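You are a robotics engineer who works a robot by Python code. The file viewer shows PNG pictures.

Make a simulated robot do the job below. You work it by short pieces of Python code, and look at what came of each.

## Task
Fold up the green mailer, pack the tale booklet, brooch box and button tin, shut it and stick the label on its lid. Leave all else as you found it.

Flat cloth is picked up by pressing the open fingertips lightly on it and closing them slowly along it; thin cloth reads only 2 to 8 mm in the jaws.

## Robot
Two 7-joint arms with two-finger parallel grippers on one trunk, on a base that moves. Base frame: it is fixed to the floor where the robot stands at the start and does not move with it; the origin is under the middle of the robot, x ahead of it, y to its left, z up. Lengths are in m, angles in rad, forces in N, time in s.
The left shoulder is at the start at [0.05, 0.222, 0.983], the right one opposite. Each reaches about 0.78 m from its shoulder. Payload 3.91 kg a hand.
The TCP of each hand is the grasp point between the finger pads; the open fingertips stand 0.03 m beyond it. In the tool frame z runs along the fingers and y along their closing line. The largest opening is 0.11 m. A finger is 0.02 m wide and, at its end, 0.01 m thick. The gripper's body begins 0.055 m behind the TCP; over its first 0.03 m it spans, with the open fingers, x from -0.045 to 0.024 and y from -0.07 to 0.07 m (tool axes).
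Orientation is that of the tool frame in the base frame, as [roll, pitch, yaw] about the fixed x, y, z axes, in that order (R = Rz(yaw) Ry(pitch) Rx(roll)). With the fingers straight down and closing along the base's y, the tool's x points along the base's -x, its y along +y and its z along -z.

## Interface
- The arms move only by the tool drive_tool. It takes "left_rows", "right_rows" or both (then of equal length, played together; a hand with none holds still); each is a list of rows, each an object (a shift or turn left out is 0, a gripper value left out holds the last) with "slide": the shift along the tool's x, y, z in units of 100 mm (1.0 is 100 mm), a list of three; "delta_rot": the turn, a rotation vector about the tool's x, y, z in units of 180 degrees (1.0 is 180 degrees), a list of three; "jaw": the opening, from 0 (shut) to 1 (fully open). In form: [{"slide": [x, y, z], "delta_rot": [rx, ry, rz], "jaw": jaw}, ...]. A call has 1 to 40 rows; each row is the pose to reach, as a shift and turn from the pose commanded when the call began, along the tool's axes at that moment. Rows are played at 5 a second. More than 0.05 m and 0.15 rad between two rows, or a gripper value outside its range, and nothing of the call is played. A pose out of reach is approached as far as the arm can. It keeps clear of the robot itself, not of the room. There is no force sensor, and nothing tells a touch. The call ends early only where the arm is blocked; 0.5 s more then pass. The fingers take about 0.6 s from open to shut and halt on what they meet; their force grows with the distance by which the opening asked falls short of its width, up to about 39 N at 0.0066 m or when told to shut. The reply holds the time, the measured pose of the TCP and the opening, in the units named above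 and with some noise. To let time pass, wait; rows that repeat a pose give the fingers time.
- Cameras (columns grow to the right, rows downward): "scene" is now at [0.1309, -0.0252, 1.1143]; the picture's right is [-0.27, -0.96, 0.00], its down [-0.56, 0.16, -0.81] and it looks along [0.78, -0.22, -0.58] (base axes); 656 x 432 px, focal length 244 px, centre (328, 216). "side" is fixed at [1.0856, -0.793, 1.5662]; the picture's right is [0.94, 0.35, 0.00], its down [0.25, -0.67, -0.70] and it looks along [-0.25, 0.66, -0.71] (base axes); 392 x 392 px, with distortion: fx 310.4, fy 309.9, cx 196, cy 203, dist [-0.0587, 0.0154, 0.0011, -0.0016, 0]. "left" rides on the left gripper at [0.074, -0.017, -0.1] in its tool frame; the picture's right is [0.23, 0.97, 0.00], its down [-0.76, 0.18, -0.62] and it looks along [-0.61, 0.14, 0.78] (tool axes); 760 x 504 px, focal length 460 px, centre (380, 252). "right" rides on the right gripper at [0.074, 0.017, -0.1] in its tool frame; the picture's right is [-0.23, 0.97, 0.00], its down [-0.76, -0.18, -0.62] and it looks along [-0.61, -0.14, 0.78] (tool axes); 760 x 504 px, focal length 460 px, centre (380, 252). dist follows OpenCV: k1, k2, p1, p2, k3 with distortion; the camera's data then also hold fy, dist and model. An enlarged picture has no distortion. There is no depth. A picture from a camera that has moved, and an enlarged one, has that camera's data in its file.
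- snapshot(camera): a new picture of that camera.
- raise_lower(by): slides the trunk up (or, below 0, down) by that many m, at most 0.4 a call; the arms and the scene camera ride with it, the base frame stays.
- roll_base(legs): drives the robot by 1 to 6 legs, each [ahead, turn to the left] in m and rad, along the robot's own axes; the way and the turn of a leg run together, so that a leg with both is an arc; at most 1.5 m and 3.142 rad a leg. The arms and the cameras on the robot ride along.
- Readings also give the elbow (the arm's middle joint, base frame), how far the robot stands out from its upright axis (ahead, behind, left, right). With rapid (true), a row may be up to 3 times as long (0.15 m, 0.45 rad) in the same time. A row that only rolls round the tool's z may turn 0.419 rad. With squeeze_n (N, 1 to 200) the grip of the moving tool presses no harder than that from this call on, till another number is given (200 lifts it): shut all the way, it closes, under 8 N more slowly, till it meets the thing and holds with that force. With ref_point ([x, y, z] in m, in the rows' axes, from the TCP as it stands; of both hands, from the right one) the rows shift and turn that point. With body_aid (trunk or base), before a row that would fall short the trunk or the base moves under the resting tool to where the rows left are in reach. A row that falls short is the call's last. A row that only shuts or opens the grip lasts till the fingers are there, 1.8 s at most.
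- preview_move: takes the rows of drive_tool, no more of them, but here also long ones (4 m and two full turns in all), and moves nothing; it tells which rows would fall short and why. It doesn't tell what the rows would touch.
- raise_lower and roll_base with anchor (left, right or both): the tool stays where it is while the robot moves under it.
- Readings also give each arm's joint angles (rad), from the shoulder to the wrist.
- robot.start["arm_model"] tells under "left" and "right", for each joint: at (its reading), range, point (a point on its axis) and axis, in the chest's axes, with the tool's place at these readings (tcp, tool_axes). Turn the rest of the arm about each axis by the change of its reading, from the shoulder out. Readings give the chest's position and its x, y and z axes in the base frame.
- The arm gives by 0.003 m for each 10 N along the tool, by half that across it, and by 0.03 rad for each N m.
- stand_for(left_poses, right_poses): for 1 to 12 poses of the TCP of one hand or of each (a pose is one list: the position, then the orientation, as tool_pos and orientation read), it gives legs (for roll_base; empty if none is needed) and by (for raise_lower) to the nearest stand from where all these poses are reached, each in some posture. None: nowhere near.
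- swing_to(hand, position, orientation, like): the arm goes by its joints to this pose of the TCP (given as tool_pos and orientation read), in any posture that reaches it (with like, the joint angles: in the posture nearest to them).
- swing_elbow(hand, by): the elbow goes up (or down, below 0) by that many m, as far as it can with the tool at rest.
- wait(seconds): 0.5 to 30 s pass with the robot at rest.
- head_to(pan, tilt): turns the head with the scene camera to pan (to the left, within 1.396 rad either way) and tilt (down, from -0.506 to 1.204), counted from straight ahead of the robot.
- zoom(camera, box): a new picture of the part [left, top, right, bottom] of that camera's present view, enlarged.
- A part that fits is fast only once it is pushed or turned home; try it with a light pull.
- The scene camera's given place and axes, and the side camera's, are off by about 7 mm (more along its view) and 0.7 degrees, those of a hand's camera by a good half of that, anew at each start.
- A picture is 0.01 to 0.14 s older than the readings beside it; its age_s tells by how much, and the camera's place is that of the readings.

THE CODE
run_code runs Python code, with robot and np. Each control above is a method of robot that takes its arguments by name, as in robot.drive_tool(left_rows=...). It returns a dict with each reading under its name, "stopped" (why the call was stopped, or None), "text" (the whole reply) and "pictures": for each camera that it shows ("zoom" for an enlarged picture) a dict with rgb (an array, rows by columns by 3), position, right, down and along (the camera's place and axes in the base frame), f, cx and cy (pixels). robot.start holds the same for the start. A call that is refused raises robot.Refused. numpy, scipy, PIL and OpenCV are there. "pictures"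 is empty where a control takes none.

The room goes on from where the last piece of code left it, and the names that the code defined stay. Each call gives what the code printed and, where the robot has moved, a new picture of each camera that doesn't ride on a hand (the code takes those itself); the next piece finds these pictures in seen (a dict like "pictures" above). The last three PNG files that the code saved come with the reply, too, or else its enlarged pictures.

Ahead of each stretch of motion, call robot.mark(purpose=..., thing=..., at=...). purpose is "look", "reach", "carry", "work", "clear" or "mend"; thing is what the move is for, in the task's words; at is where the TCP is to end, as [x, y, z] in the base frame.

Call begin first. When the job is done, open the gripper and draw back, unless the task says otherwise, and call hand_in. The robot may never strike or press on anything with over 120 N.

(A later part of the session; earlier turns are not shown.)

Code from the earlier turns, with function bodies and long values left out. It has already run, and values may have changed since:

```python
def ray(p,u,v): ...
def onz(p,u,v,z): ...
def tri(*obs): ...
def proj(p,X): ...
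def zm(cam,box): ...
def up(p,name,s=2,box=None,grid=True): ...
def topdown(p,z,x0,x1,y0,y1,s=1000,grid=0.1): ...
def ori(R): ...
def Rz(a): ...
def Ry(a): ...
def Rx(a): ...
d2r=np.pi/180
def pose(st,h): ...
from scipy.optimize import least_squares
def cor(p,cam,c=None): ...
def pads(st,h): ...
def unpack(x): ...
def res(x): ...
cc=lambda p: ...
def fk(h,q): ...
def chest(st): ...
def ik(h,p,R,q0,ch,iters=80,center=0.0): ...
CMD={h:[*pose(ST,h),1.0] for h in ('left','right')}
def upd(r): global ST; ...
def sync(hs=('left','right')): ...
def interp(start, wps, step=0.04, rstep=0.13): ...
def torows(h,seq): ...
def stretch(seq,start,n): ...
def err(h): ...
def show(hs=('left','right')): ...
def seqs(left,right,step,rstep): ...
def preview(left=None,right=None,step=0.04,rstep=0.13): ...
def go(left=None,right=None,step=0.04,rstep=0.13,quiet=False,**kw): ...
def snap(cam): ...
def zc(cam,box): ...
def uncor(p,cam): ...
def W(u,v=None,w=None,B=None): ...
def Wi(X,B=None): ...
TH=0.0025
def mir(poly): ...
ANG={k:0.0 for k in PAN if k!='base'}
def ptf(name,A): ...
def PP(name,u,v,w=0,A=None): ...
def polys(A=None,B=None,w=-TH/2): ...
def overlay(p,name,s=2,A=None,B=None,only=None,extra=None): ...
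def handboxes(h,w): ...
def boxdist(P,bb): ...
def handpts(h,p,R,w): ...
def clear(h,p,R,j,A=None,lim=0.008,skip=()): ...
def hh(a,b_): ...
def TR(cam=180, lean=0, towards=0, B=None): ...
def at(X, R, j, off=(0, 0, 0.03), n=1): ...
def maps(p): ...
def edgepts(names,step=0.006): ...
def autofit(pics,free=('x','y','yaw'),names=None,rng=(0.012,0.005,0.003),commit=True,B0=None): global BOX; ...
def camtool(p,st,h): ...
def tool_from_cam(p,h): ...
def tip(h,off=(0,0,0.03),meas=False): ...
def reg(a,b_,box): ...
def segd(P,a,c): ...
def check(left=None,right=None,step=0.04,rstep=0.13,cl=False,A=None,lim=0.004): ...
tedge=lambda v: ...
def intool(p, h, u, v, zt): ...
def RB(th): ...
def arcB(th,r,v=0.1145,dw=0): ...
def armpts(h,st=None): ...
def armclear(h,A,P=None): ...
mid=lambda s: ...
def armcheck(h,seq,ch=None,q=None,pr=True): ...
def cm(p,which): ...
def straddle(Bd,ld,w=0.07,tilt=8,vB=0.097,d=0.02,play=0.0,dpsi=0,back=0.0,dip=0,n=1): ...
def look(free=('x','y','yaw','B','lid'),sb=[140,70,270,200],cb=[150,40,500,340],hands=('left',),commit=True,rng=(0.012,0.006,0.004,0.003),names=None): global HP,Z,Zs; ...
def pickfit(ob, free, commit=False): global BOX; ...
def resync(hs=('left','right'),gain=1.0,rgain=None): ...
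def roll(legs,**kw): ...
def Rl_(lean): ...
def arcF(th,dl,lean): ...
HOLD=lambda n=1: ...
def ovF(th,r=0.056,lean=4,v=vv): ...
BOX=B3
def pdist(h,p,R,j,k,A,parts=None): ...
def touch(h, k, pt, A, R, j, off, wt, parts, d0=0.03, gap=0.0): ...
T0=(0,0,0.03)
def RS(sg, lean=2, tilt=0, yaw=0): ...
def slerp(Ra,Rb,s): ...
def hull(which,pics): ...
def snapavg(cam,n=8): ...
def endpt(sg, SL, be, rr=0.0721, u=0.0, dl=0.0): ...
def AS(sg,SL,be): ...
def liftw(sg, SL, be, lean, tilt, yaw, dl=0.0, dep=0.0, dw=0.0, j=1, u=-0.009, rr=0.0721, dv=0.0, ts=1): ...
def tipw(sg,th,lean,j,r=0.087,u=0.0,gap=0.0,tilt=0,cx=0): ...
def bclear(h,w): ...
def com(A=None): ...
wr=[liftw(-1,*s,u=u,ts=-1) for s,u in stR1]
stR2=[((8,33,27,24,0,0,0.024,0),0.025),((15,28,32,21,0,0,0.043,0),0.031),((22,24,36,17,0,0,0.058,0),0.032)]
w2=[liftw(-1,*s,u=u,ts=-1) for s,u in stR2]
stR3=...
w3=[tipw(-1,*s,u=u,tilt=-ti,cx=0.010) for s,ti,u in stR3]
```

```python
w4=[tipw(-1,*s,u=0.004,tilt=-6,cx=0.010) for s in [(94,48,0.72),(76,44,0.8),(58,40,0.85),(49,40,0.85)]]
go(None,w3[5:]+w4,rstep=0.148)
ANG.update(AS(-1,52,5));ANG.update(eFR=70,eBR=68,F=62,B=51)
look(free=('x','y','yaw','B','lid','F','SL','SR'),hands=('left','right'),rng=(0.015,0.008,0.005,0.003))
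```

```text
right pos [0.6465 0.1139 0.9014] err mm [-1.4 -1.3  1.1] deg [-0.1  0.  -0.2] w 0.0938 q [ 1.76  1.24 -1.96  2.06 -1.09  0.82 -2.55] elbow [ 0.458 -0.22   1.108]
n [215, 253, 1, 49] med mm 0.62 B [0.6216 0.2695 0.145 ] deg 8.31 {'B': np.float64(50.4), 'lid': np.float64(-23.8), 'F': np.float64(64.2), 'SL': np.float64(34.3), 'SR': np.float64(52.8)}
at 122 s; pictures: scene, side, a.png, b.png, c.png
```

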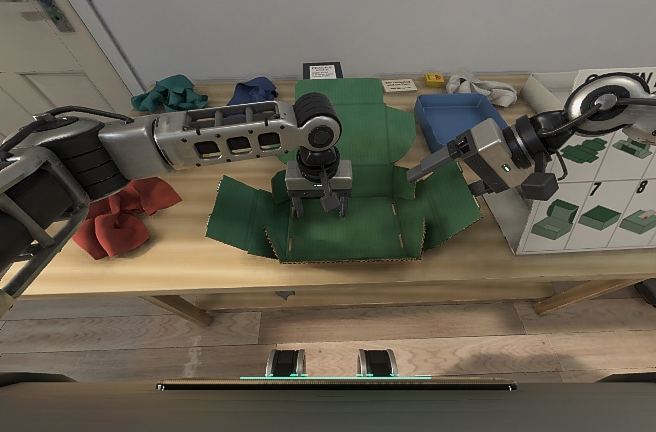

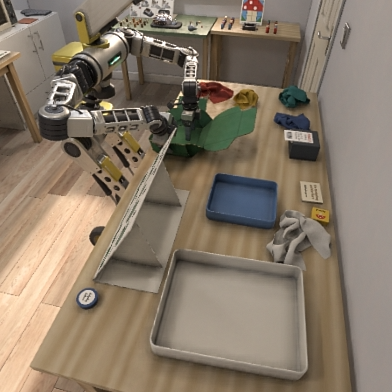

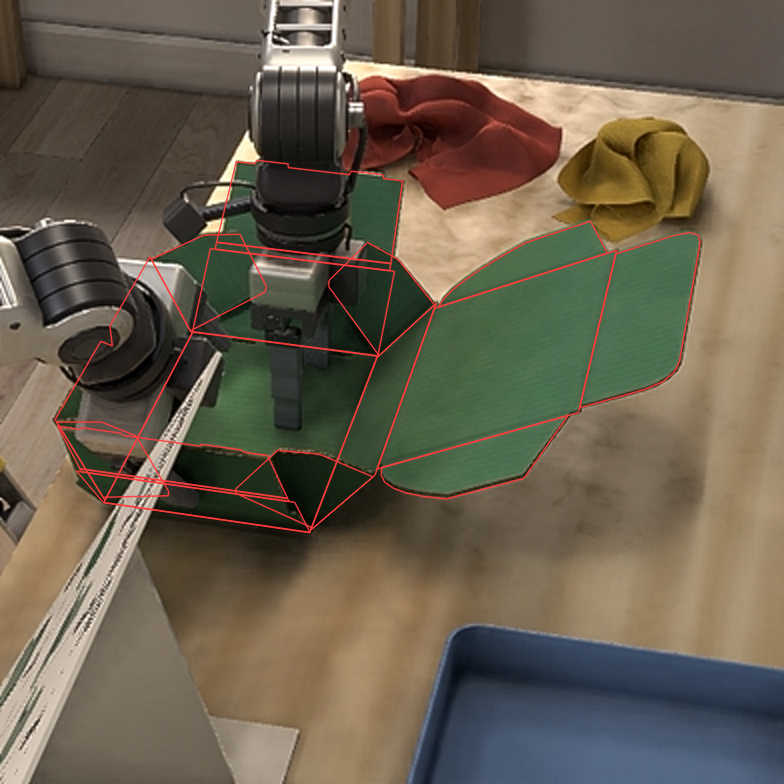

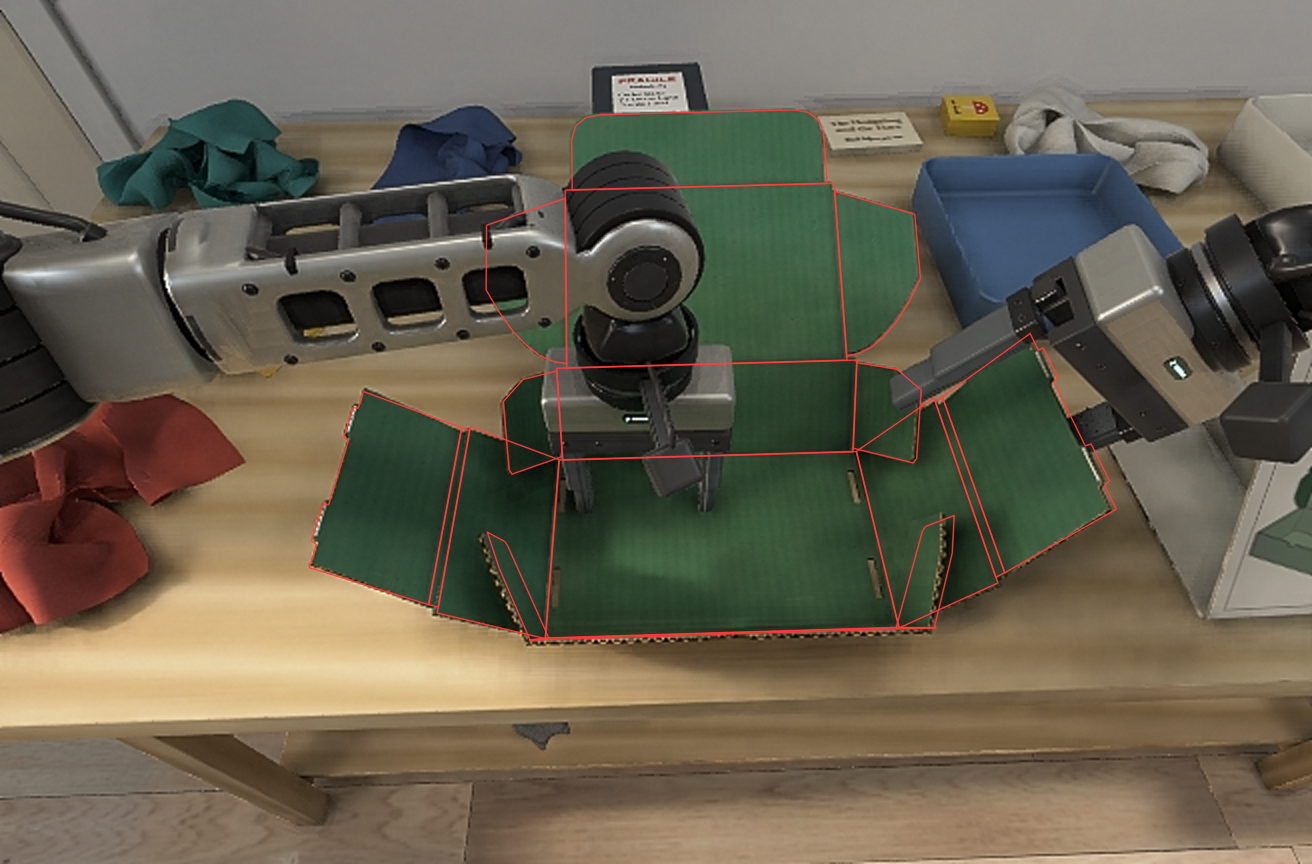

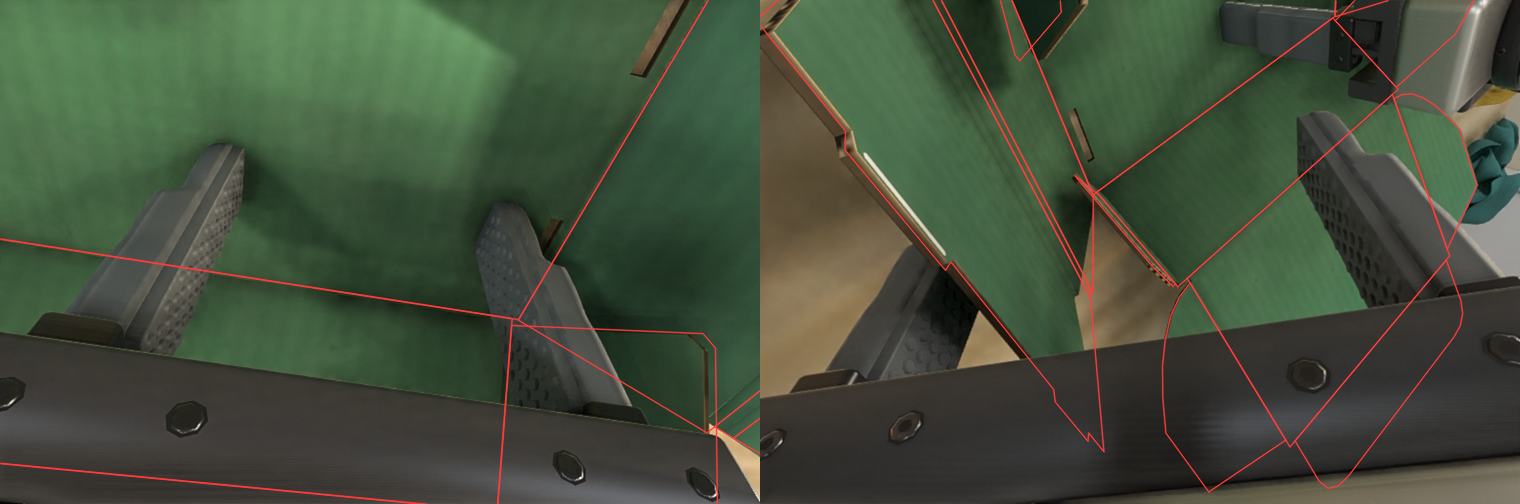

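```python
ANG.update(eFR=76,eFL=64,eBL=68,F=63)
for k,sgn in (('eFL',-1),('eBL',1)):
    print(k,[PP(k,sgn*(0.075+s),0.113+r,-TH/2).round(4).tolist() for r,s in ((0.0445,0.0655),(0.061,0.05725),(0.0695,0.053))])
Re=TR(90,2,180)
R0_=CMD['left'][1]
wl=[at(W(0.03,0.048,0.015),R0_,0.7,T0),at(W(0.022,0.06,0.075),slerp(R0_,Re,0.35),0.8,T0),at(W(0.012,0.105,0.098),slerp(R0_,Re,0.72),0.95,T0),at(W(0.009,0.1385,0.092),Re,1,T0)]
check(wl,None,rstep=0.148,cl=True,lim=0.008)
print(com())
```

```text
eFL [[-0.0691, 0.1325, 0.0753], [-0.0521, 0.1397, 0.0747], [-0.0434, 0.1435, 0.0743]]
eBL [[0.085, 0.1297, 0.0755], [0.0679, 0.1359, 0.0789], [0.0592, 0.139, 0.0807]]
left ik err 0.0000 board: arm 0.313 hand 0.298  joint margin 0.33  things 0.119 q [ 1.46  0.64 -1.45  2.    1.48 -1.65 -0.2 ] elbow [0.489 0.671 1.071]
hand-hand (77.5, 'tip+')
12 rows: every row is in reach
(array([0.0646, 0.0021, 0.0497]), np.float64(0.18233438999999999))
at 122 s; pictures: scene, side
```

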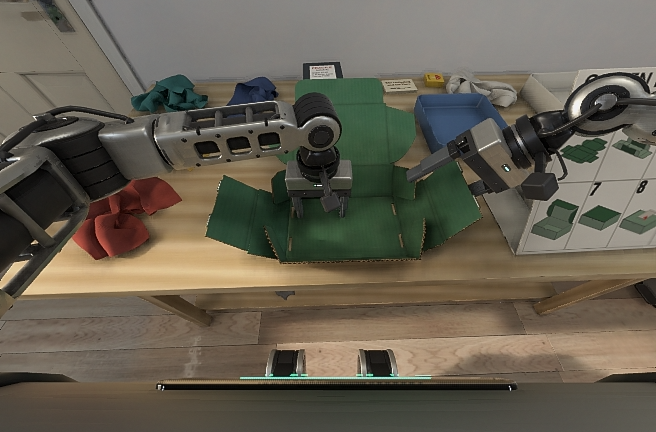

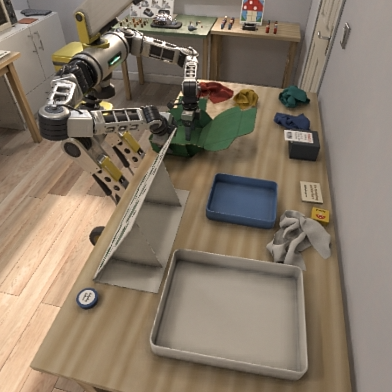

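```python
robot.mark(purpose='reach',thing='green mailer (left ears)',at=wl[-1][0].tolist())
go(wl,None,rstep=0.148)
look(free=('x','y','yaw','B','lid','SL','SR'),hands=('left',),rng=(0.008,0.005,0.003))
```

```text
left pos [0.6084 0.4076 0.904 ] err mm [-1.  -0.1 -1. ] deg [ 0.2  0.1 -0.1] w 0.1082 q [ 1.46  0.64 -1.44  2.    1.48 -1.66 -0.19] elbow [0.494 0.671 1.068]
n [214, 256, 74] med mm 0.82 B [0.6211 0.2721 0.14  ] deg 8.02 {'B': np.float64(50.5), 'lid': np.float64(-24.1), 'SL': np.float64(32.9), 'SR': np.float64(51.3)}
at 125 s; pictures: scene, side, a.png, b.png, c.png
```

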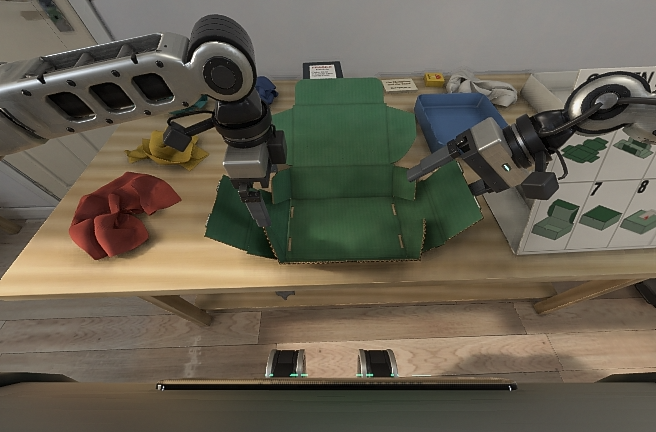

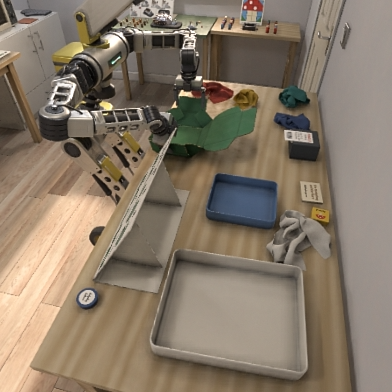

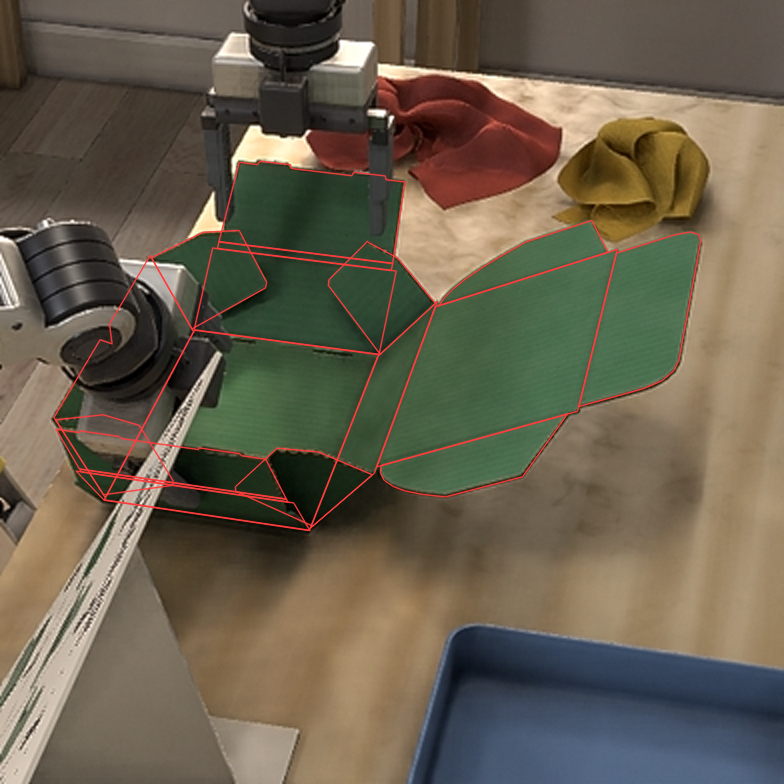

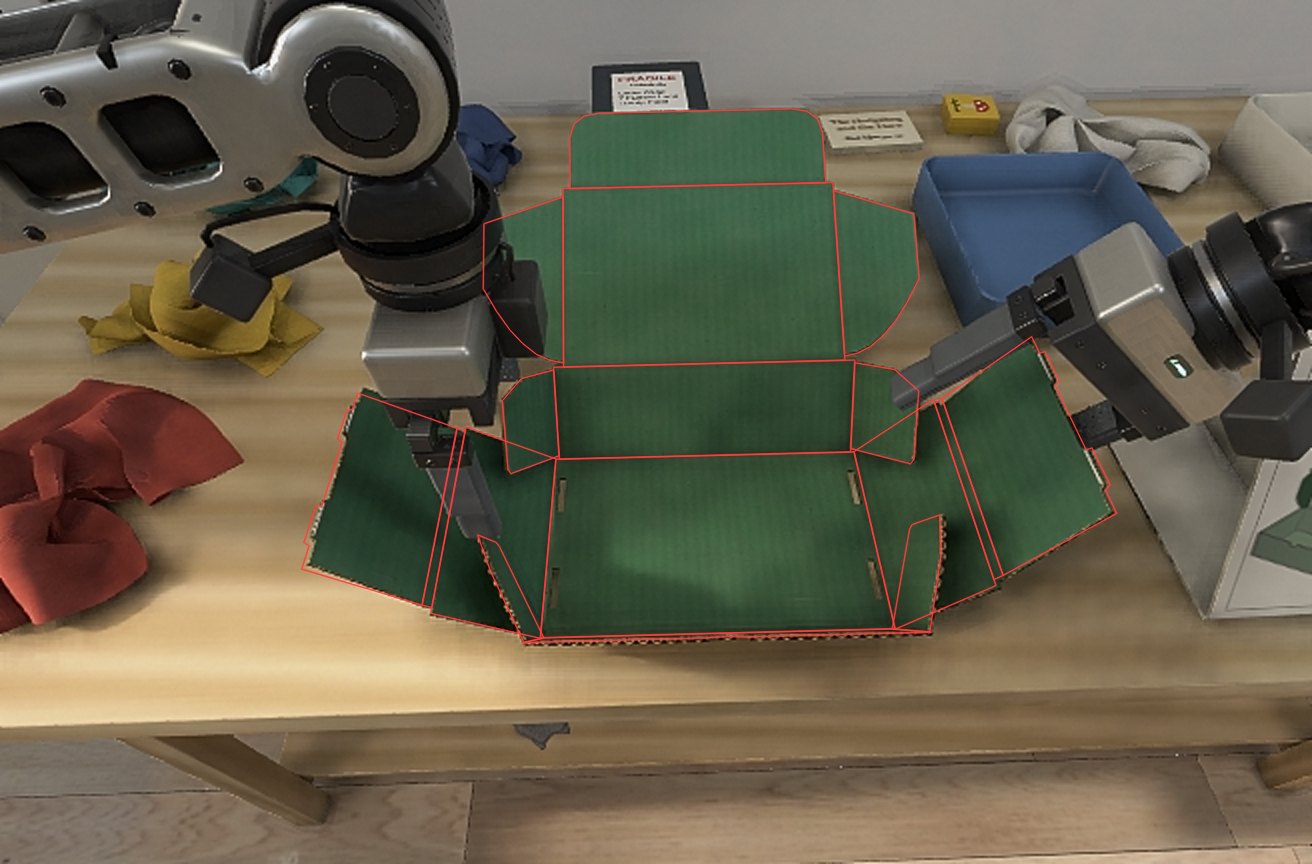

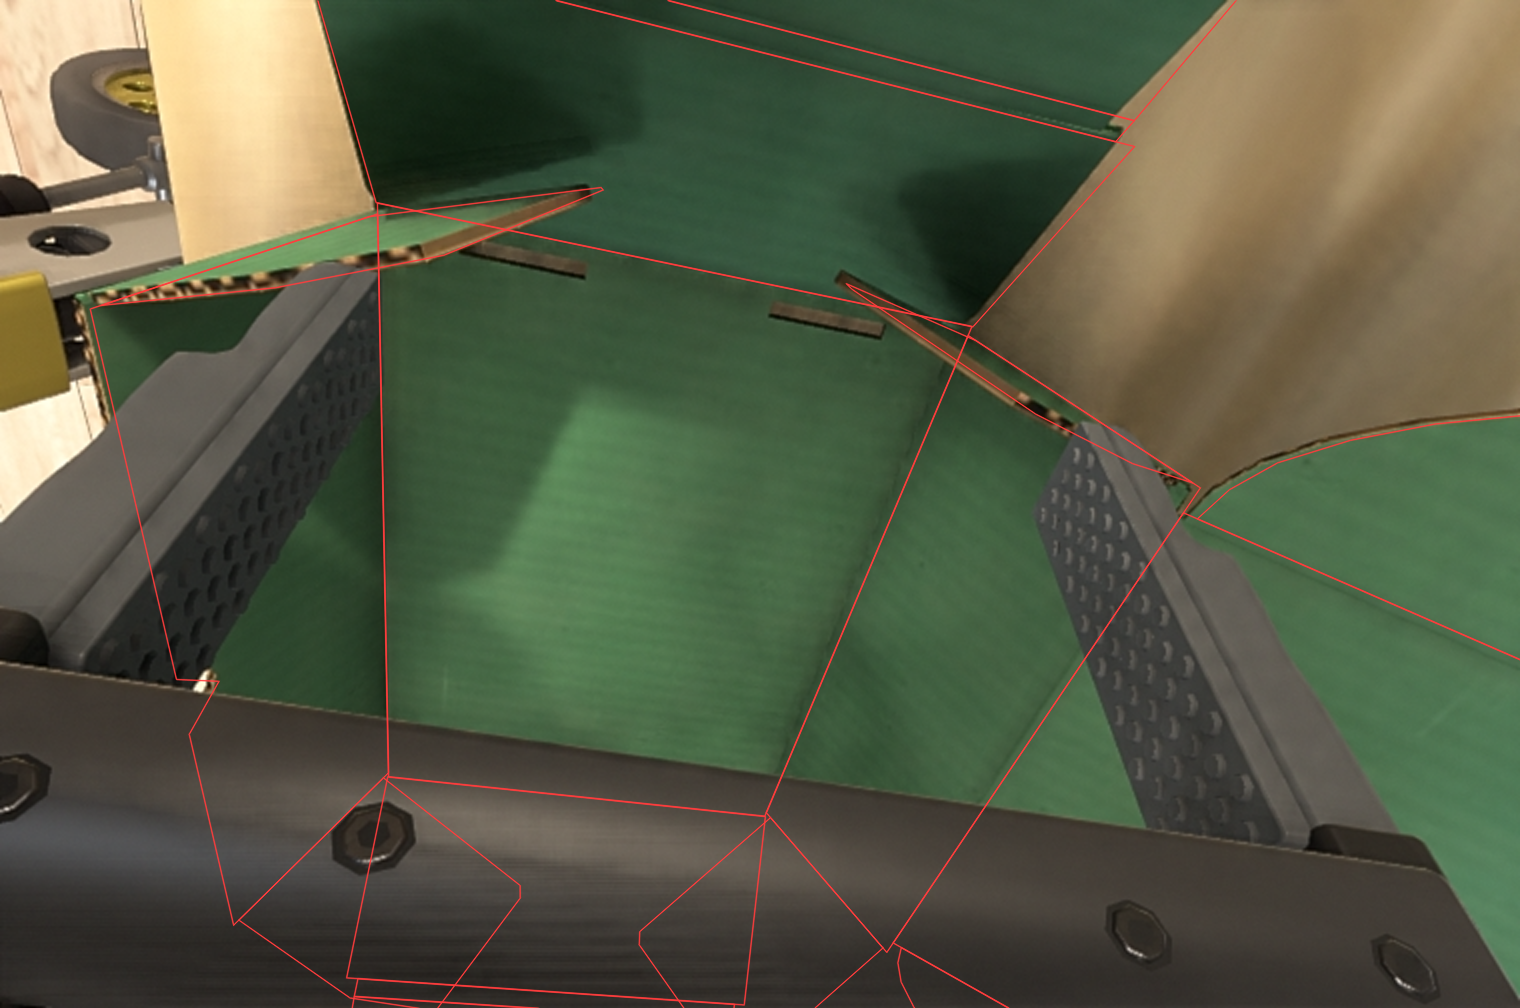

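```python
def cmdpic(h,pic=None,pose_=None):
    # the hand picture, placed by the commanded pose instead of the noisy reading
    raw=robot.snapshot(camera=h)['pictures'][h] if pic is None else pic
    t,Rm=tool_from_cam(raw,h);p,R=pose_ or CMD[h][:2];D=R@Rm.T;q=dict(raw)
    q['position']=p+D@(np.array(raw['position'])-t)
    for k in ('right','down','along'): q[k]=D@np.array(raw[k])
    return cor(q,h)
def pickfit(ob,free,commit=False,prior=1.0):
    global BOX
    def setp(x):
        B2=BOX.copy();A2=dict(ANG)
        for n,v in zip(free,x):
            if n in('x','y','yaw'): B2[('x','y','yaw').index(n)]+=v
            else: A2[n]+=v/d2r
        return B2,A2
    def f(x):
        B2,A2=setp(x);r=[]
        for o in ob:
            p,u,v,k,pu,pv=o[:6];w=o[6] if len(o)>6 else (0 if k=='base' else -TH/2)
            X=W(PP(k,pu,pv,w,A2),B=B2);r+=list((proj(p,X)[0]-[u/2,v/2])*((X-p['position'])@p['along'])/p['f']*1000)
        return np.r_[r,x*prior]
    s=least_squares(f,np.zeros(len(free)),x_scale=0.01,loss='soft_l1');B2,A2=setp(s.x)
    print('res mm',s.fun[:-len(free)].round(1),B2,{k:round(float(A2[k]),1) for k in free if k in A2})
    if commit: BOX=B2;ANG.update(A2)
    return B2,A2
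Lc=cmdpic('left')
ob=[(Lc,585,265,'base',-0.0237,0.1113),(Lc,586,279,'base',-0.0237,0.107),(Lc,773,303,'base',0.0237,0.1113),(Lc,886,324,'base',0.055,0.1113),(Lc,882,339,'base',0.055,0.107),(Lc,768,316,'base',0.0237,0.107),
(Lc,422,253,'eFL',-0.128,0.1825),(Lc,590,189,'eFL',-0.0814,0.1825),(Lc,81,299,'F',-0.145,0.113),(Lc,1017,399,'eBL',0.128,0.1825),(Lc,839,275,'eBL',0.0814,0.1825),(Lc,1124,130,'SL',0.0753,0.1875,0)]
Bfix=BOX.copy()
B_,A_=pickfit(ob,('x','y','F','B','eFL','eBL','SL'))
B_,A_=pickfit(ob,('x','y','yaw','F','B','eFL','eBL','SL'))
overlay(Lc,'c.png',2,A=A_,B=B_)
for k,sgn in (('eFL',-1),('eBL',1)):
    print(k,[W(PP(k,sgn*(0.075+s),0.113+r,-TH/2,A_),B=B_).round(4).tolist() for r,s in ((0.0695,0.053),)])
```

```text
res mm [ 0.4 -0.4 -0.4 -0.  -0.2 -0.3  0.4  0.5  0.1  0.3 -0.   0.2  0.3 -0.2  0.2  0.  -0.7 -0.  -0.2  0.1  0.2 -0.  -0.2  0. ] [0.6203 0.271  0.14  ] {'F': 61.6, 'B': 52.2, 'eFL': 64.2, 'eBL': 66.6, 'SL': 28.9}
res mm [ 0.4 -0.4 -0.3  0.1 -0.2 -0.4  0.5  0.3  0.2  0.1  0.   0.1  0.2 -0.1  0.1  0.  -0.6  0.4 -0.1  0.   0.2  0.  -0.3  0. ] [0.6207 0.2711 0.1442] {'F': 61.7, 'B': 52.1, 'eFL': 64.2, 'eBL': 66.8, 'SL': 29.3}
eFL [[0.5555, 0.4064, 0.8581]]
eBL [[0.6571, 0.4183, 0.8628]]
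at 125 s; pictures: c.png
```

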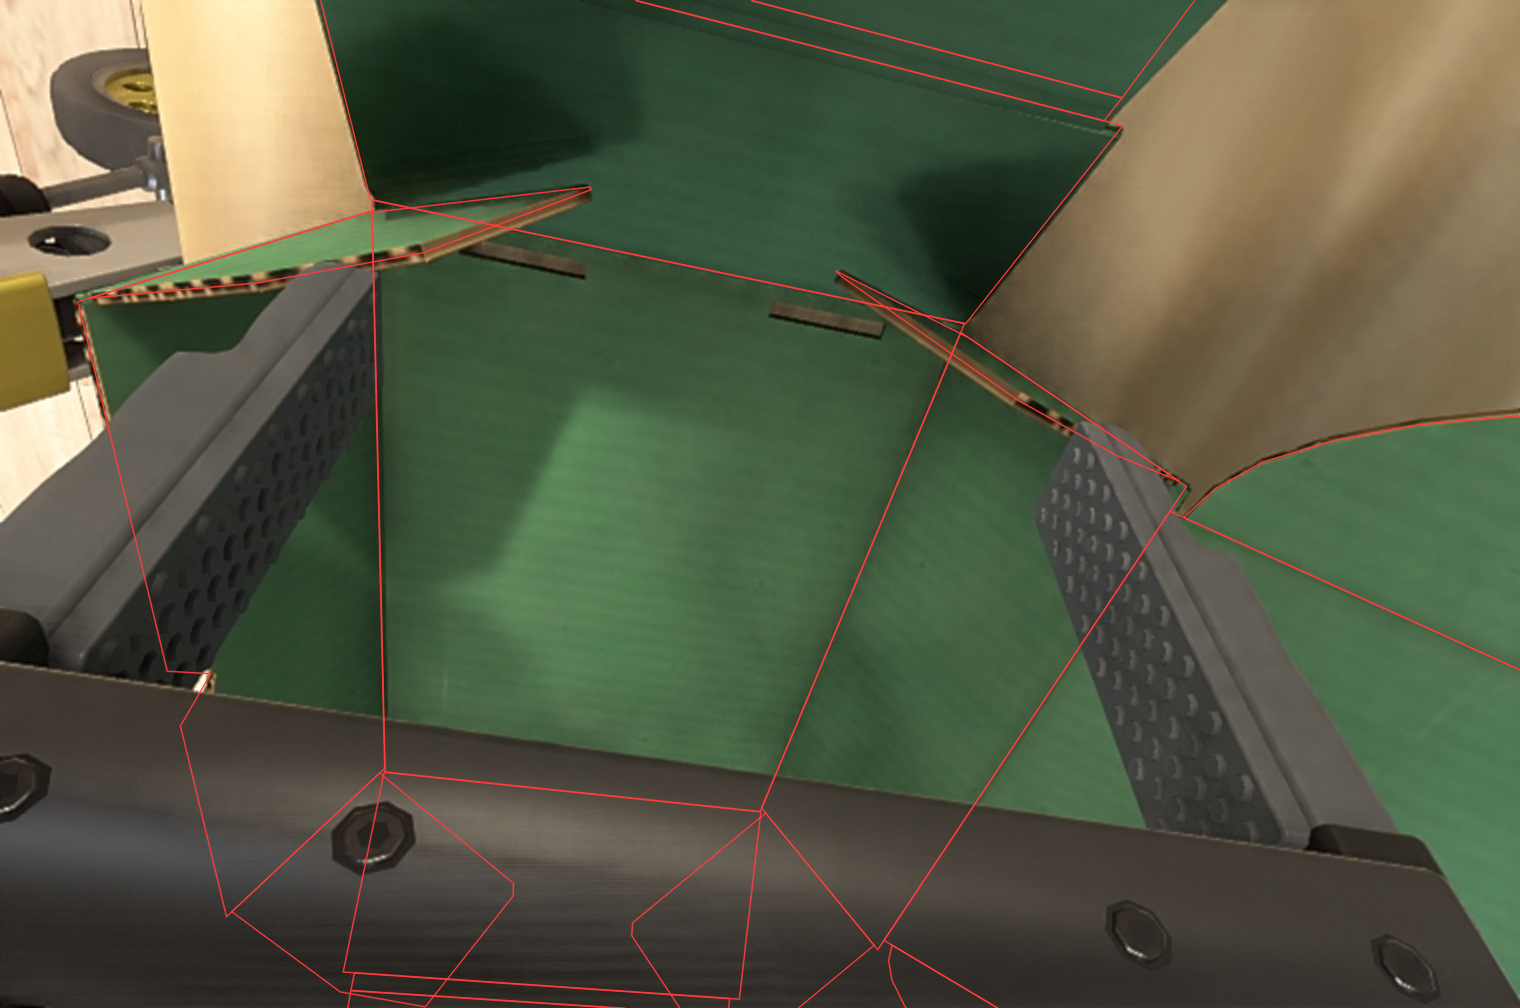

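```python
BOX=np.array([0.6205,0.271,0.142]);ANG.update(F=61.7,B=52.1,eFL=64.2,eBL=66.7,**AS(1,31,7))
def earedge(k,sgn,A,rs): 
    s=np.interp(rs,[0,0.0445,0.0695],[0.068,0.0655,0.053]);return np.array([PP(k,sgn*(0.075+b),0.113+a,-TH/2,A) for a,b in zip(rs,s)])
def fingerpos(k,sgn,A,r):
    E=earedge(k,sgn,A,np.linspace(0.02,0.0695,200));c=earedge(k,sgn,A,[r,r-0.002])
    sl=np.arctan2(c[1,2]-c[0,2],sgn*(c[1,0]-c[0,0]))
    up_=c[0,0]-sgn*(0.0055+0.005*np.sin(max(sl,0)));return up_,E,c[0,1],sl
def fheight(E,sgn,up_):
    d=sgn*(E[:,0]-up_);m=(d>=0)&(d<=0.0105);pr=np.where(d>0.0055,0.005-np.sqrt(np.clip(0.005**2-(d-0.0055)**2,0,1)),0)
    return (E[m,2]-pr[m]).max()
def presspose(A,itf,dv=0.0,rF=0.060,rB=0.060):
    uf,Ef,vf,s1=fingerpos('eFL',-1,A,rF);ub,Eb,vb,s2=fingerpos('eBL',1,A,rB)
    ex=max(0,ub-uf-0.108);uf+=ex/2;ub-=ex/2
    wf,wb=fheight(Ef,-1,uf),fheight(Eb,1,ub);le=np.degrees(np.arctan2(wb-wf,ub-uf+0.008))
    le=float(np.clip(le,-4,4))
    print({k:round(v) for k,v in A.items()},'pads',round(uf,4),round(ub,4),'w',round(wf,4),round(wb,4),'v',round(vf,4),round(vb,4),'lean',round(le,1),'slopes',round(s1/d2r),round(s2/d2r))
    return at(W((uf+ub)/2,(vf+vb)/2+dv,(wf+wb)/2-itf),TR(90,le,180),min(1,(ub-uf)/0.11),T0)
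lam=np.array([0,0.08,0.18,0.29,0.40,0.51,0.62,0.73,0.84,0.93,1.0]);AP=[]
for l in lam:
    e=min(1,l*1.1);AP.append(dict(F=61.7+l*(90.5-61.7),B=52.1+l*(90.5-52.1),eFL=64.2+e*(90.5-64.2),eBL=66.7+e*(90.5-66.7)))
WP=[presspose(A,0.003) for A in AP]
print([round(w[2]*0.11,4) for w in WP]);print(tip('left'))
```

```text
{'F': 62, 'B': 52, 'eFL': 64, 'eBL': 67} pads -0.0479 0.0601 w 0.0752 0.0793 v 0.1391 0.1367 lean 2.0 slopes 1 -9
{'F': 64, 'B': 55, 'eFL': 67, 'eBL': 69} pads -0.0451 0.0566 w 0.0748 0.0787 v 0.1369 0.1347 lean 2.1 slopes 3 -7
{'F': 67, 'B': 59, 'eFL': 69, 'eBL': 71} pads -0.0401 0.0505 w 0.0739 0.0778 v 0.1341 0.1321 lean 2.3 slopes 5 -3
{'F': 70, 'B': 63, 'eFL': 73, 'eBL': 74} pads -0.0347 0.0439 w 0.0725 0.0763 v 0.131 0.1292 lean 2.5 slopes 8 1
{'F': 73, 'B': 67, 'eFL': 76, 'eBL': 77} pads -0.0296 0.0372 w 0.0707 0.0745 v 0.1277 0.1263 lean 2.9 slopes 11 5
{'F': 76, 'B': 72, 'eFL': 79, 'eBL': 80} pads -0.0247 0.0308 w 0.0686 0.0721 v 0.1245 0.1234 lean 3.1 slopes 13 9
{'F': 80, 'B': 76, 'eFL': 82, 'eBL': 83} pads -0.0201 0.0247 w 0.0661 0.0691 v 0.1212 0.1204 lean 3.3 slopes 16 13
{'F': 83, 'B': 80, 'eFL': 85, 'eBL': 86} pads -0.0158 0.019 w 0.0633 0.0657 v 0.1179 0.1174 lean 3.2 slopes 19 17
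{'F': 86, 'B': 84, 'eFL': 89, 'eBL': 89} pads -0.0119 0.0137 w 0.0603 0.0618 v 0.1146 0.1144 lean 2.6 slopes 22 21
{'F': 88, 'B': 88, 'eFL': 90, 'eBL': 90} pads -0.0089 0.0097 w 0.0576 0.0583 v 0.1125 0.1125 lean 1.5 slopes 25 24
{'F': 90, 'B': 90, 'eFL': 90, 'eBL': 90} pads -0.0067 0.0067 w 0.0554 0.0554 v 0.1125 0.1125 lean 0.0 slopes 27 27
[np.float64(0.108), np.float64(0.1017), np.float64(0.0906), np.float64(0.0786), np.float64(0.0668), np.float64(0.0555), np.float64(0.0448), np.float64(0.0348), np.float64(0.0256), np.float64(0.0186), np.float64(0.0135)]
[0.0094 0.1369 0.092 ]
at 125 s; pictures: none, as the robot has not moved
```

```python
ths=[52,56,61,66,71,75,78,81,83,83,83]
WR=[tipw(-1,t,np.interp(t,[50,85],[40,45]),0.85,u=0.002,tilt=-6,cx=0.010) for t in ths]
pre=(WP[0][0]+[0,0,0.006],WP[0][1],WP[0][2],1)
check([pre]+WP,[HOLD()]+WR)
robot.mark(purpose='work',thing='green mailer (front and back walls)',at=WP[-1][0].tolist())
go([pre]+WP[:5],[HOLD()]+WR[:5])
ANG.update(AP[4]);ANG.update(AS(-1,70,10));ANG.update(eFR=80,eBR=80)
look(free=('B','lid','F'),hands=('left',),rng=(0.012,0.008,0.005,0.003),commit=False)
```

```text
left ik err 0.0001 board: arm 0.383 hand 0.382  joint margin 0.36  things 0.142 q [ 1.38  0.56 -1.49  1.96  1.42 -1.61 -0.16] elbow [0.501 0.652 1.046]
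right ik err 0.0001 board: arm 0.034 hand 0.020  joint margin 0.42  things 0.416 q [ 1.76  1.15 -1.92  2.06 -1.02  0.76 -2.51] elbow [ 0.479 -0.207  1.112]
hand-hand (120.1, 'tip+')
12 rows: every row is in reach
left pos [0.6044 0.398  0.887 ] err mm [-0.4  0.9  4.4] deg [ 0.2 -0.5  0.2] w 0.0661 q [ 1.43  0.62 -1.48  2.02  1.41 -1.62 -0.15] elbow [0.493 0.668 1.061]
right pos [0.648  0.1408 0.9195] err mm [ 0.1 -0.7  1.4] deg [-0.1 -0.  -0.1] w 0.0938 q [ 1.75  1.18 -1.92  2.05 -1.04  0.79 -2.54] elbow [ 0.471 -0.211  1.112]
n [157, 87, 74] med mm 1.37 B [0.6205 0.271  0.142 ] deg 8.14 {'B': np.float64(56.5), 'lid': np.float64(-8.5), 'F': np.float64(72.8)}
at 127 s; pictures: scene, side, a.png, b.png, c.png
```

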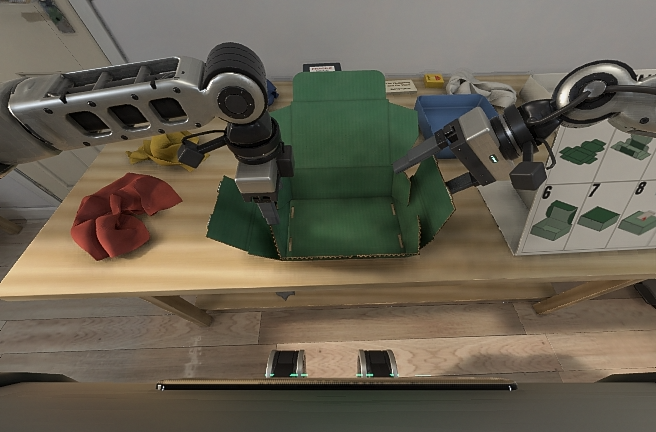

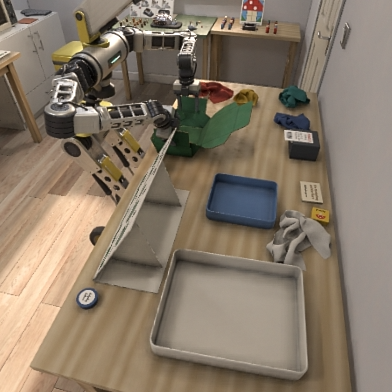

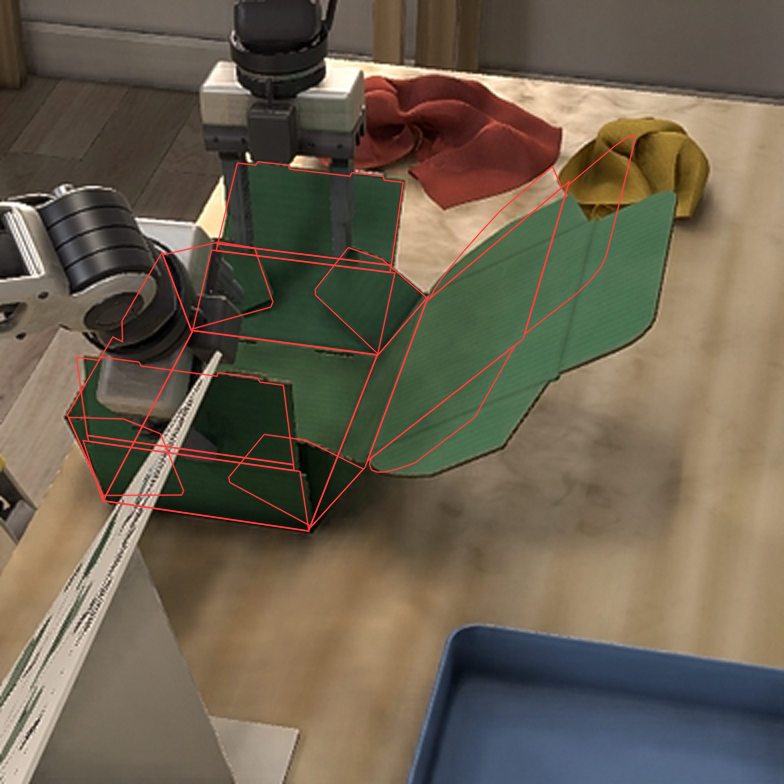

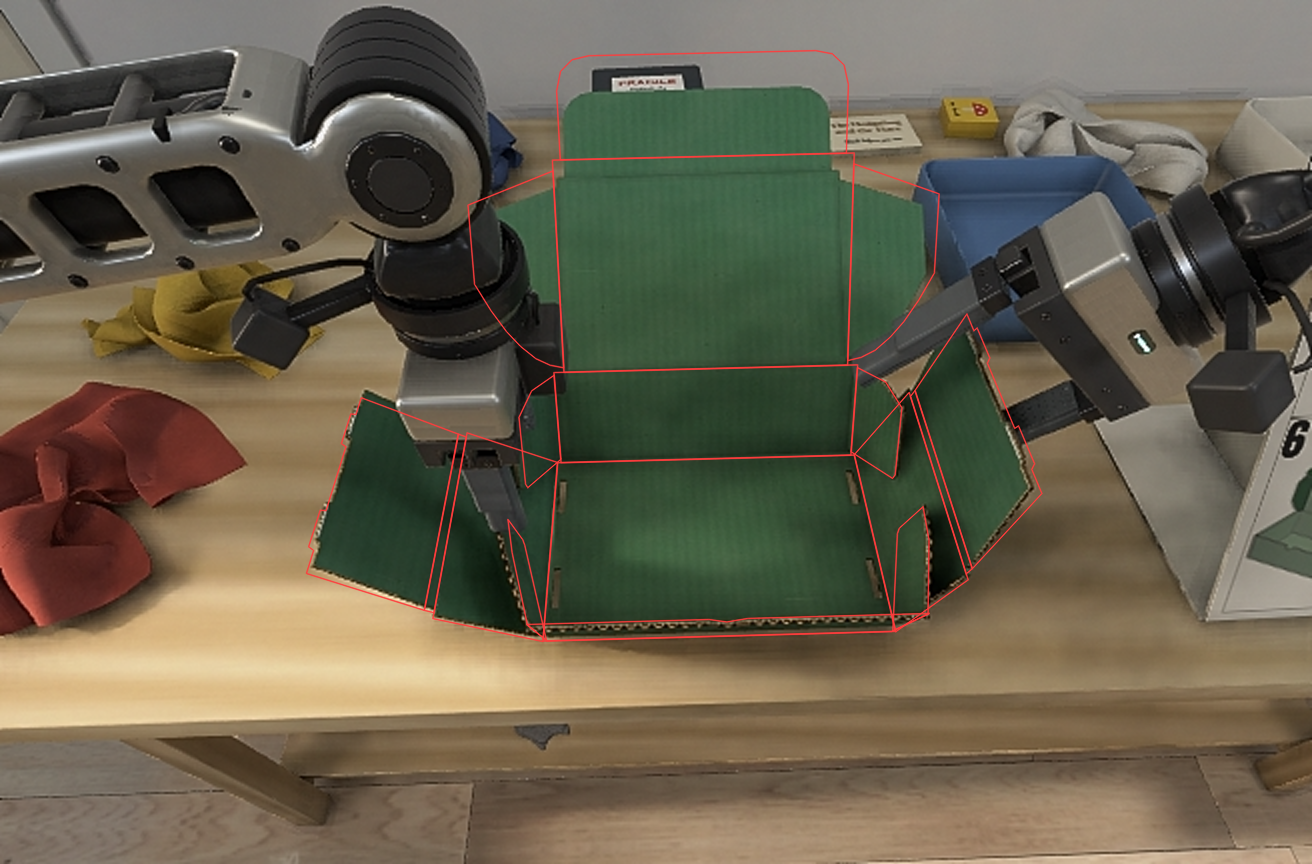

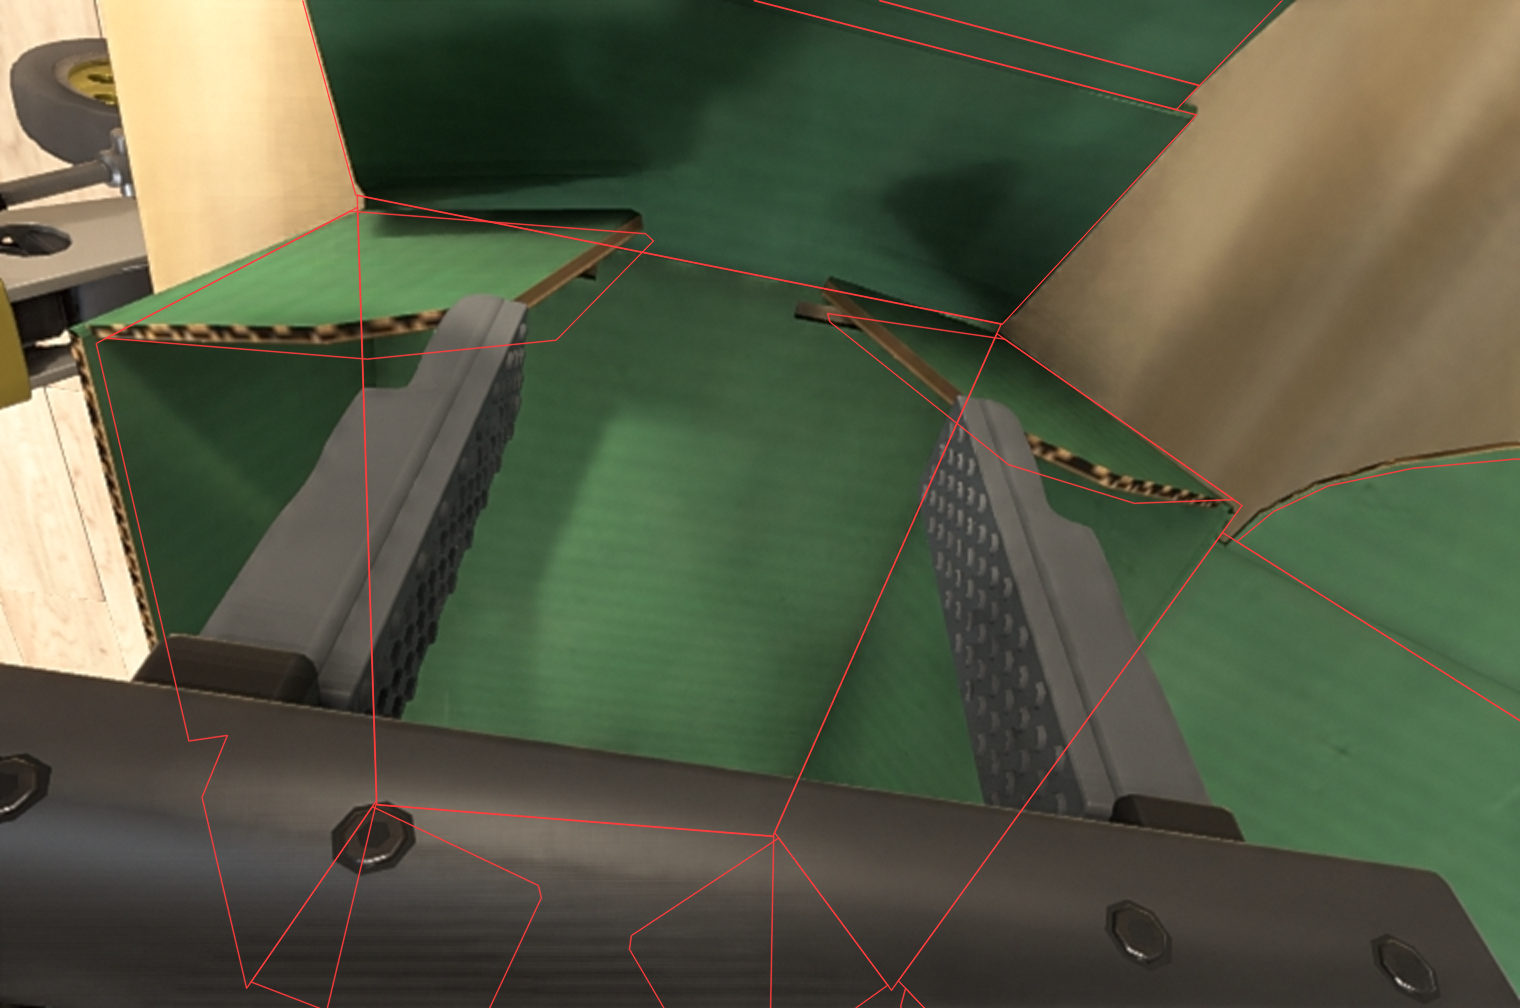

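```python
Lc=snap('left')
ob=[(Lc,797,303,'base',0.0237,0.1113),(Lc,793,317,'base',0.0237,0.107),(Lc,596,279,'base',-0.0237,0.107),(Lc,1197,109,'SL',0.0753,0.1875,0),
(Lc,640,219,'eFL',-0.0814,0.1825),(Lc,325,335,'eFL',-0.1405,0.1575),(Lc,75,334,'F',-0.145,0.113),(Lc,829,284,'eBL',0.0814,0.1825),(Lc,1112,480,'eBL',0.1405,0.1575),(Lc,1234,511,'B',0.145,0.113)]
B_,A_=pickfit(ob,('x','y','F','B','eFL','eBL','SL'))
overlay(Lc,'c.png',2,A=A_,B=B_)
t,Rm=tool_from_cam(robot.snapshot(camera='left')['pictures']['left'],'left')
print('tool',Wi(t+Rm@np.array(T0),B_).round(4),'cmd',tip('left').round(4))
for k,sgn in (('eFL',-1),('eBL',1)):
    E=W(earedge(k,sgn,A_,[0.0445,0.055,0.062,0.0695]),B=B_);print(k,((E-t)@Rm).round(4).tolist())
up(zc('left',[190,110,330,230]),'a.png',1);up(zc('left',[440,160,580,280]),'b.png',1)
```

```text
res mm [ 0.2 -0.1  0.1  0.4 -0.4  0.3  0.3 -0.   0.5 -0.1  0.1 -0.  -0.3 -0.2 -0.5 -0.1  0.7  0.2 -0.7 -0.1] [0.6211 0.2712 0.142 ] {'F': 69.0, 'B': 61.1, 'eFL': 71.3, 'eBL': 72.9, 'SL': 29.0}
tool [0.0046 0.1274 0.0746] cmd [0.0038 0.127  0.0696]
eFL [[-0.0001, -0.0637, 0.0259], [0.0033, -0.0526, 0.0279], [0.0055, -0.0452, 0.0292], [0.0079, -0.0373, 0.0306]]
eBL [[-0.0014, 0.0649, 0.0317], [0.0017, 0.0536, 0.0308], [0.0038, 0.0461, 0.0302], [0.006, 0.038, 0.0295]]
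at 127 s; pictures: c.png, a.png, b.png
```

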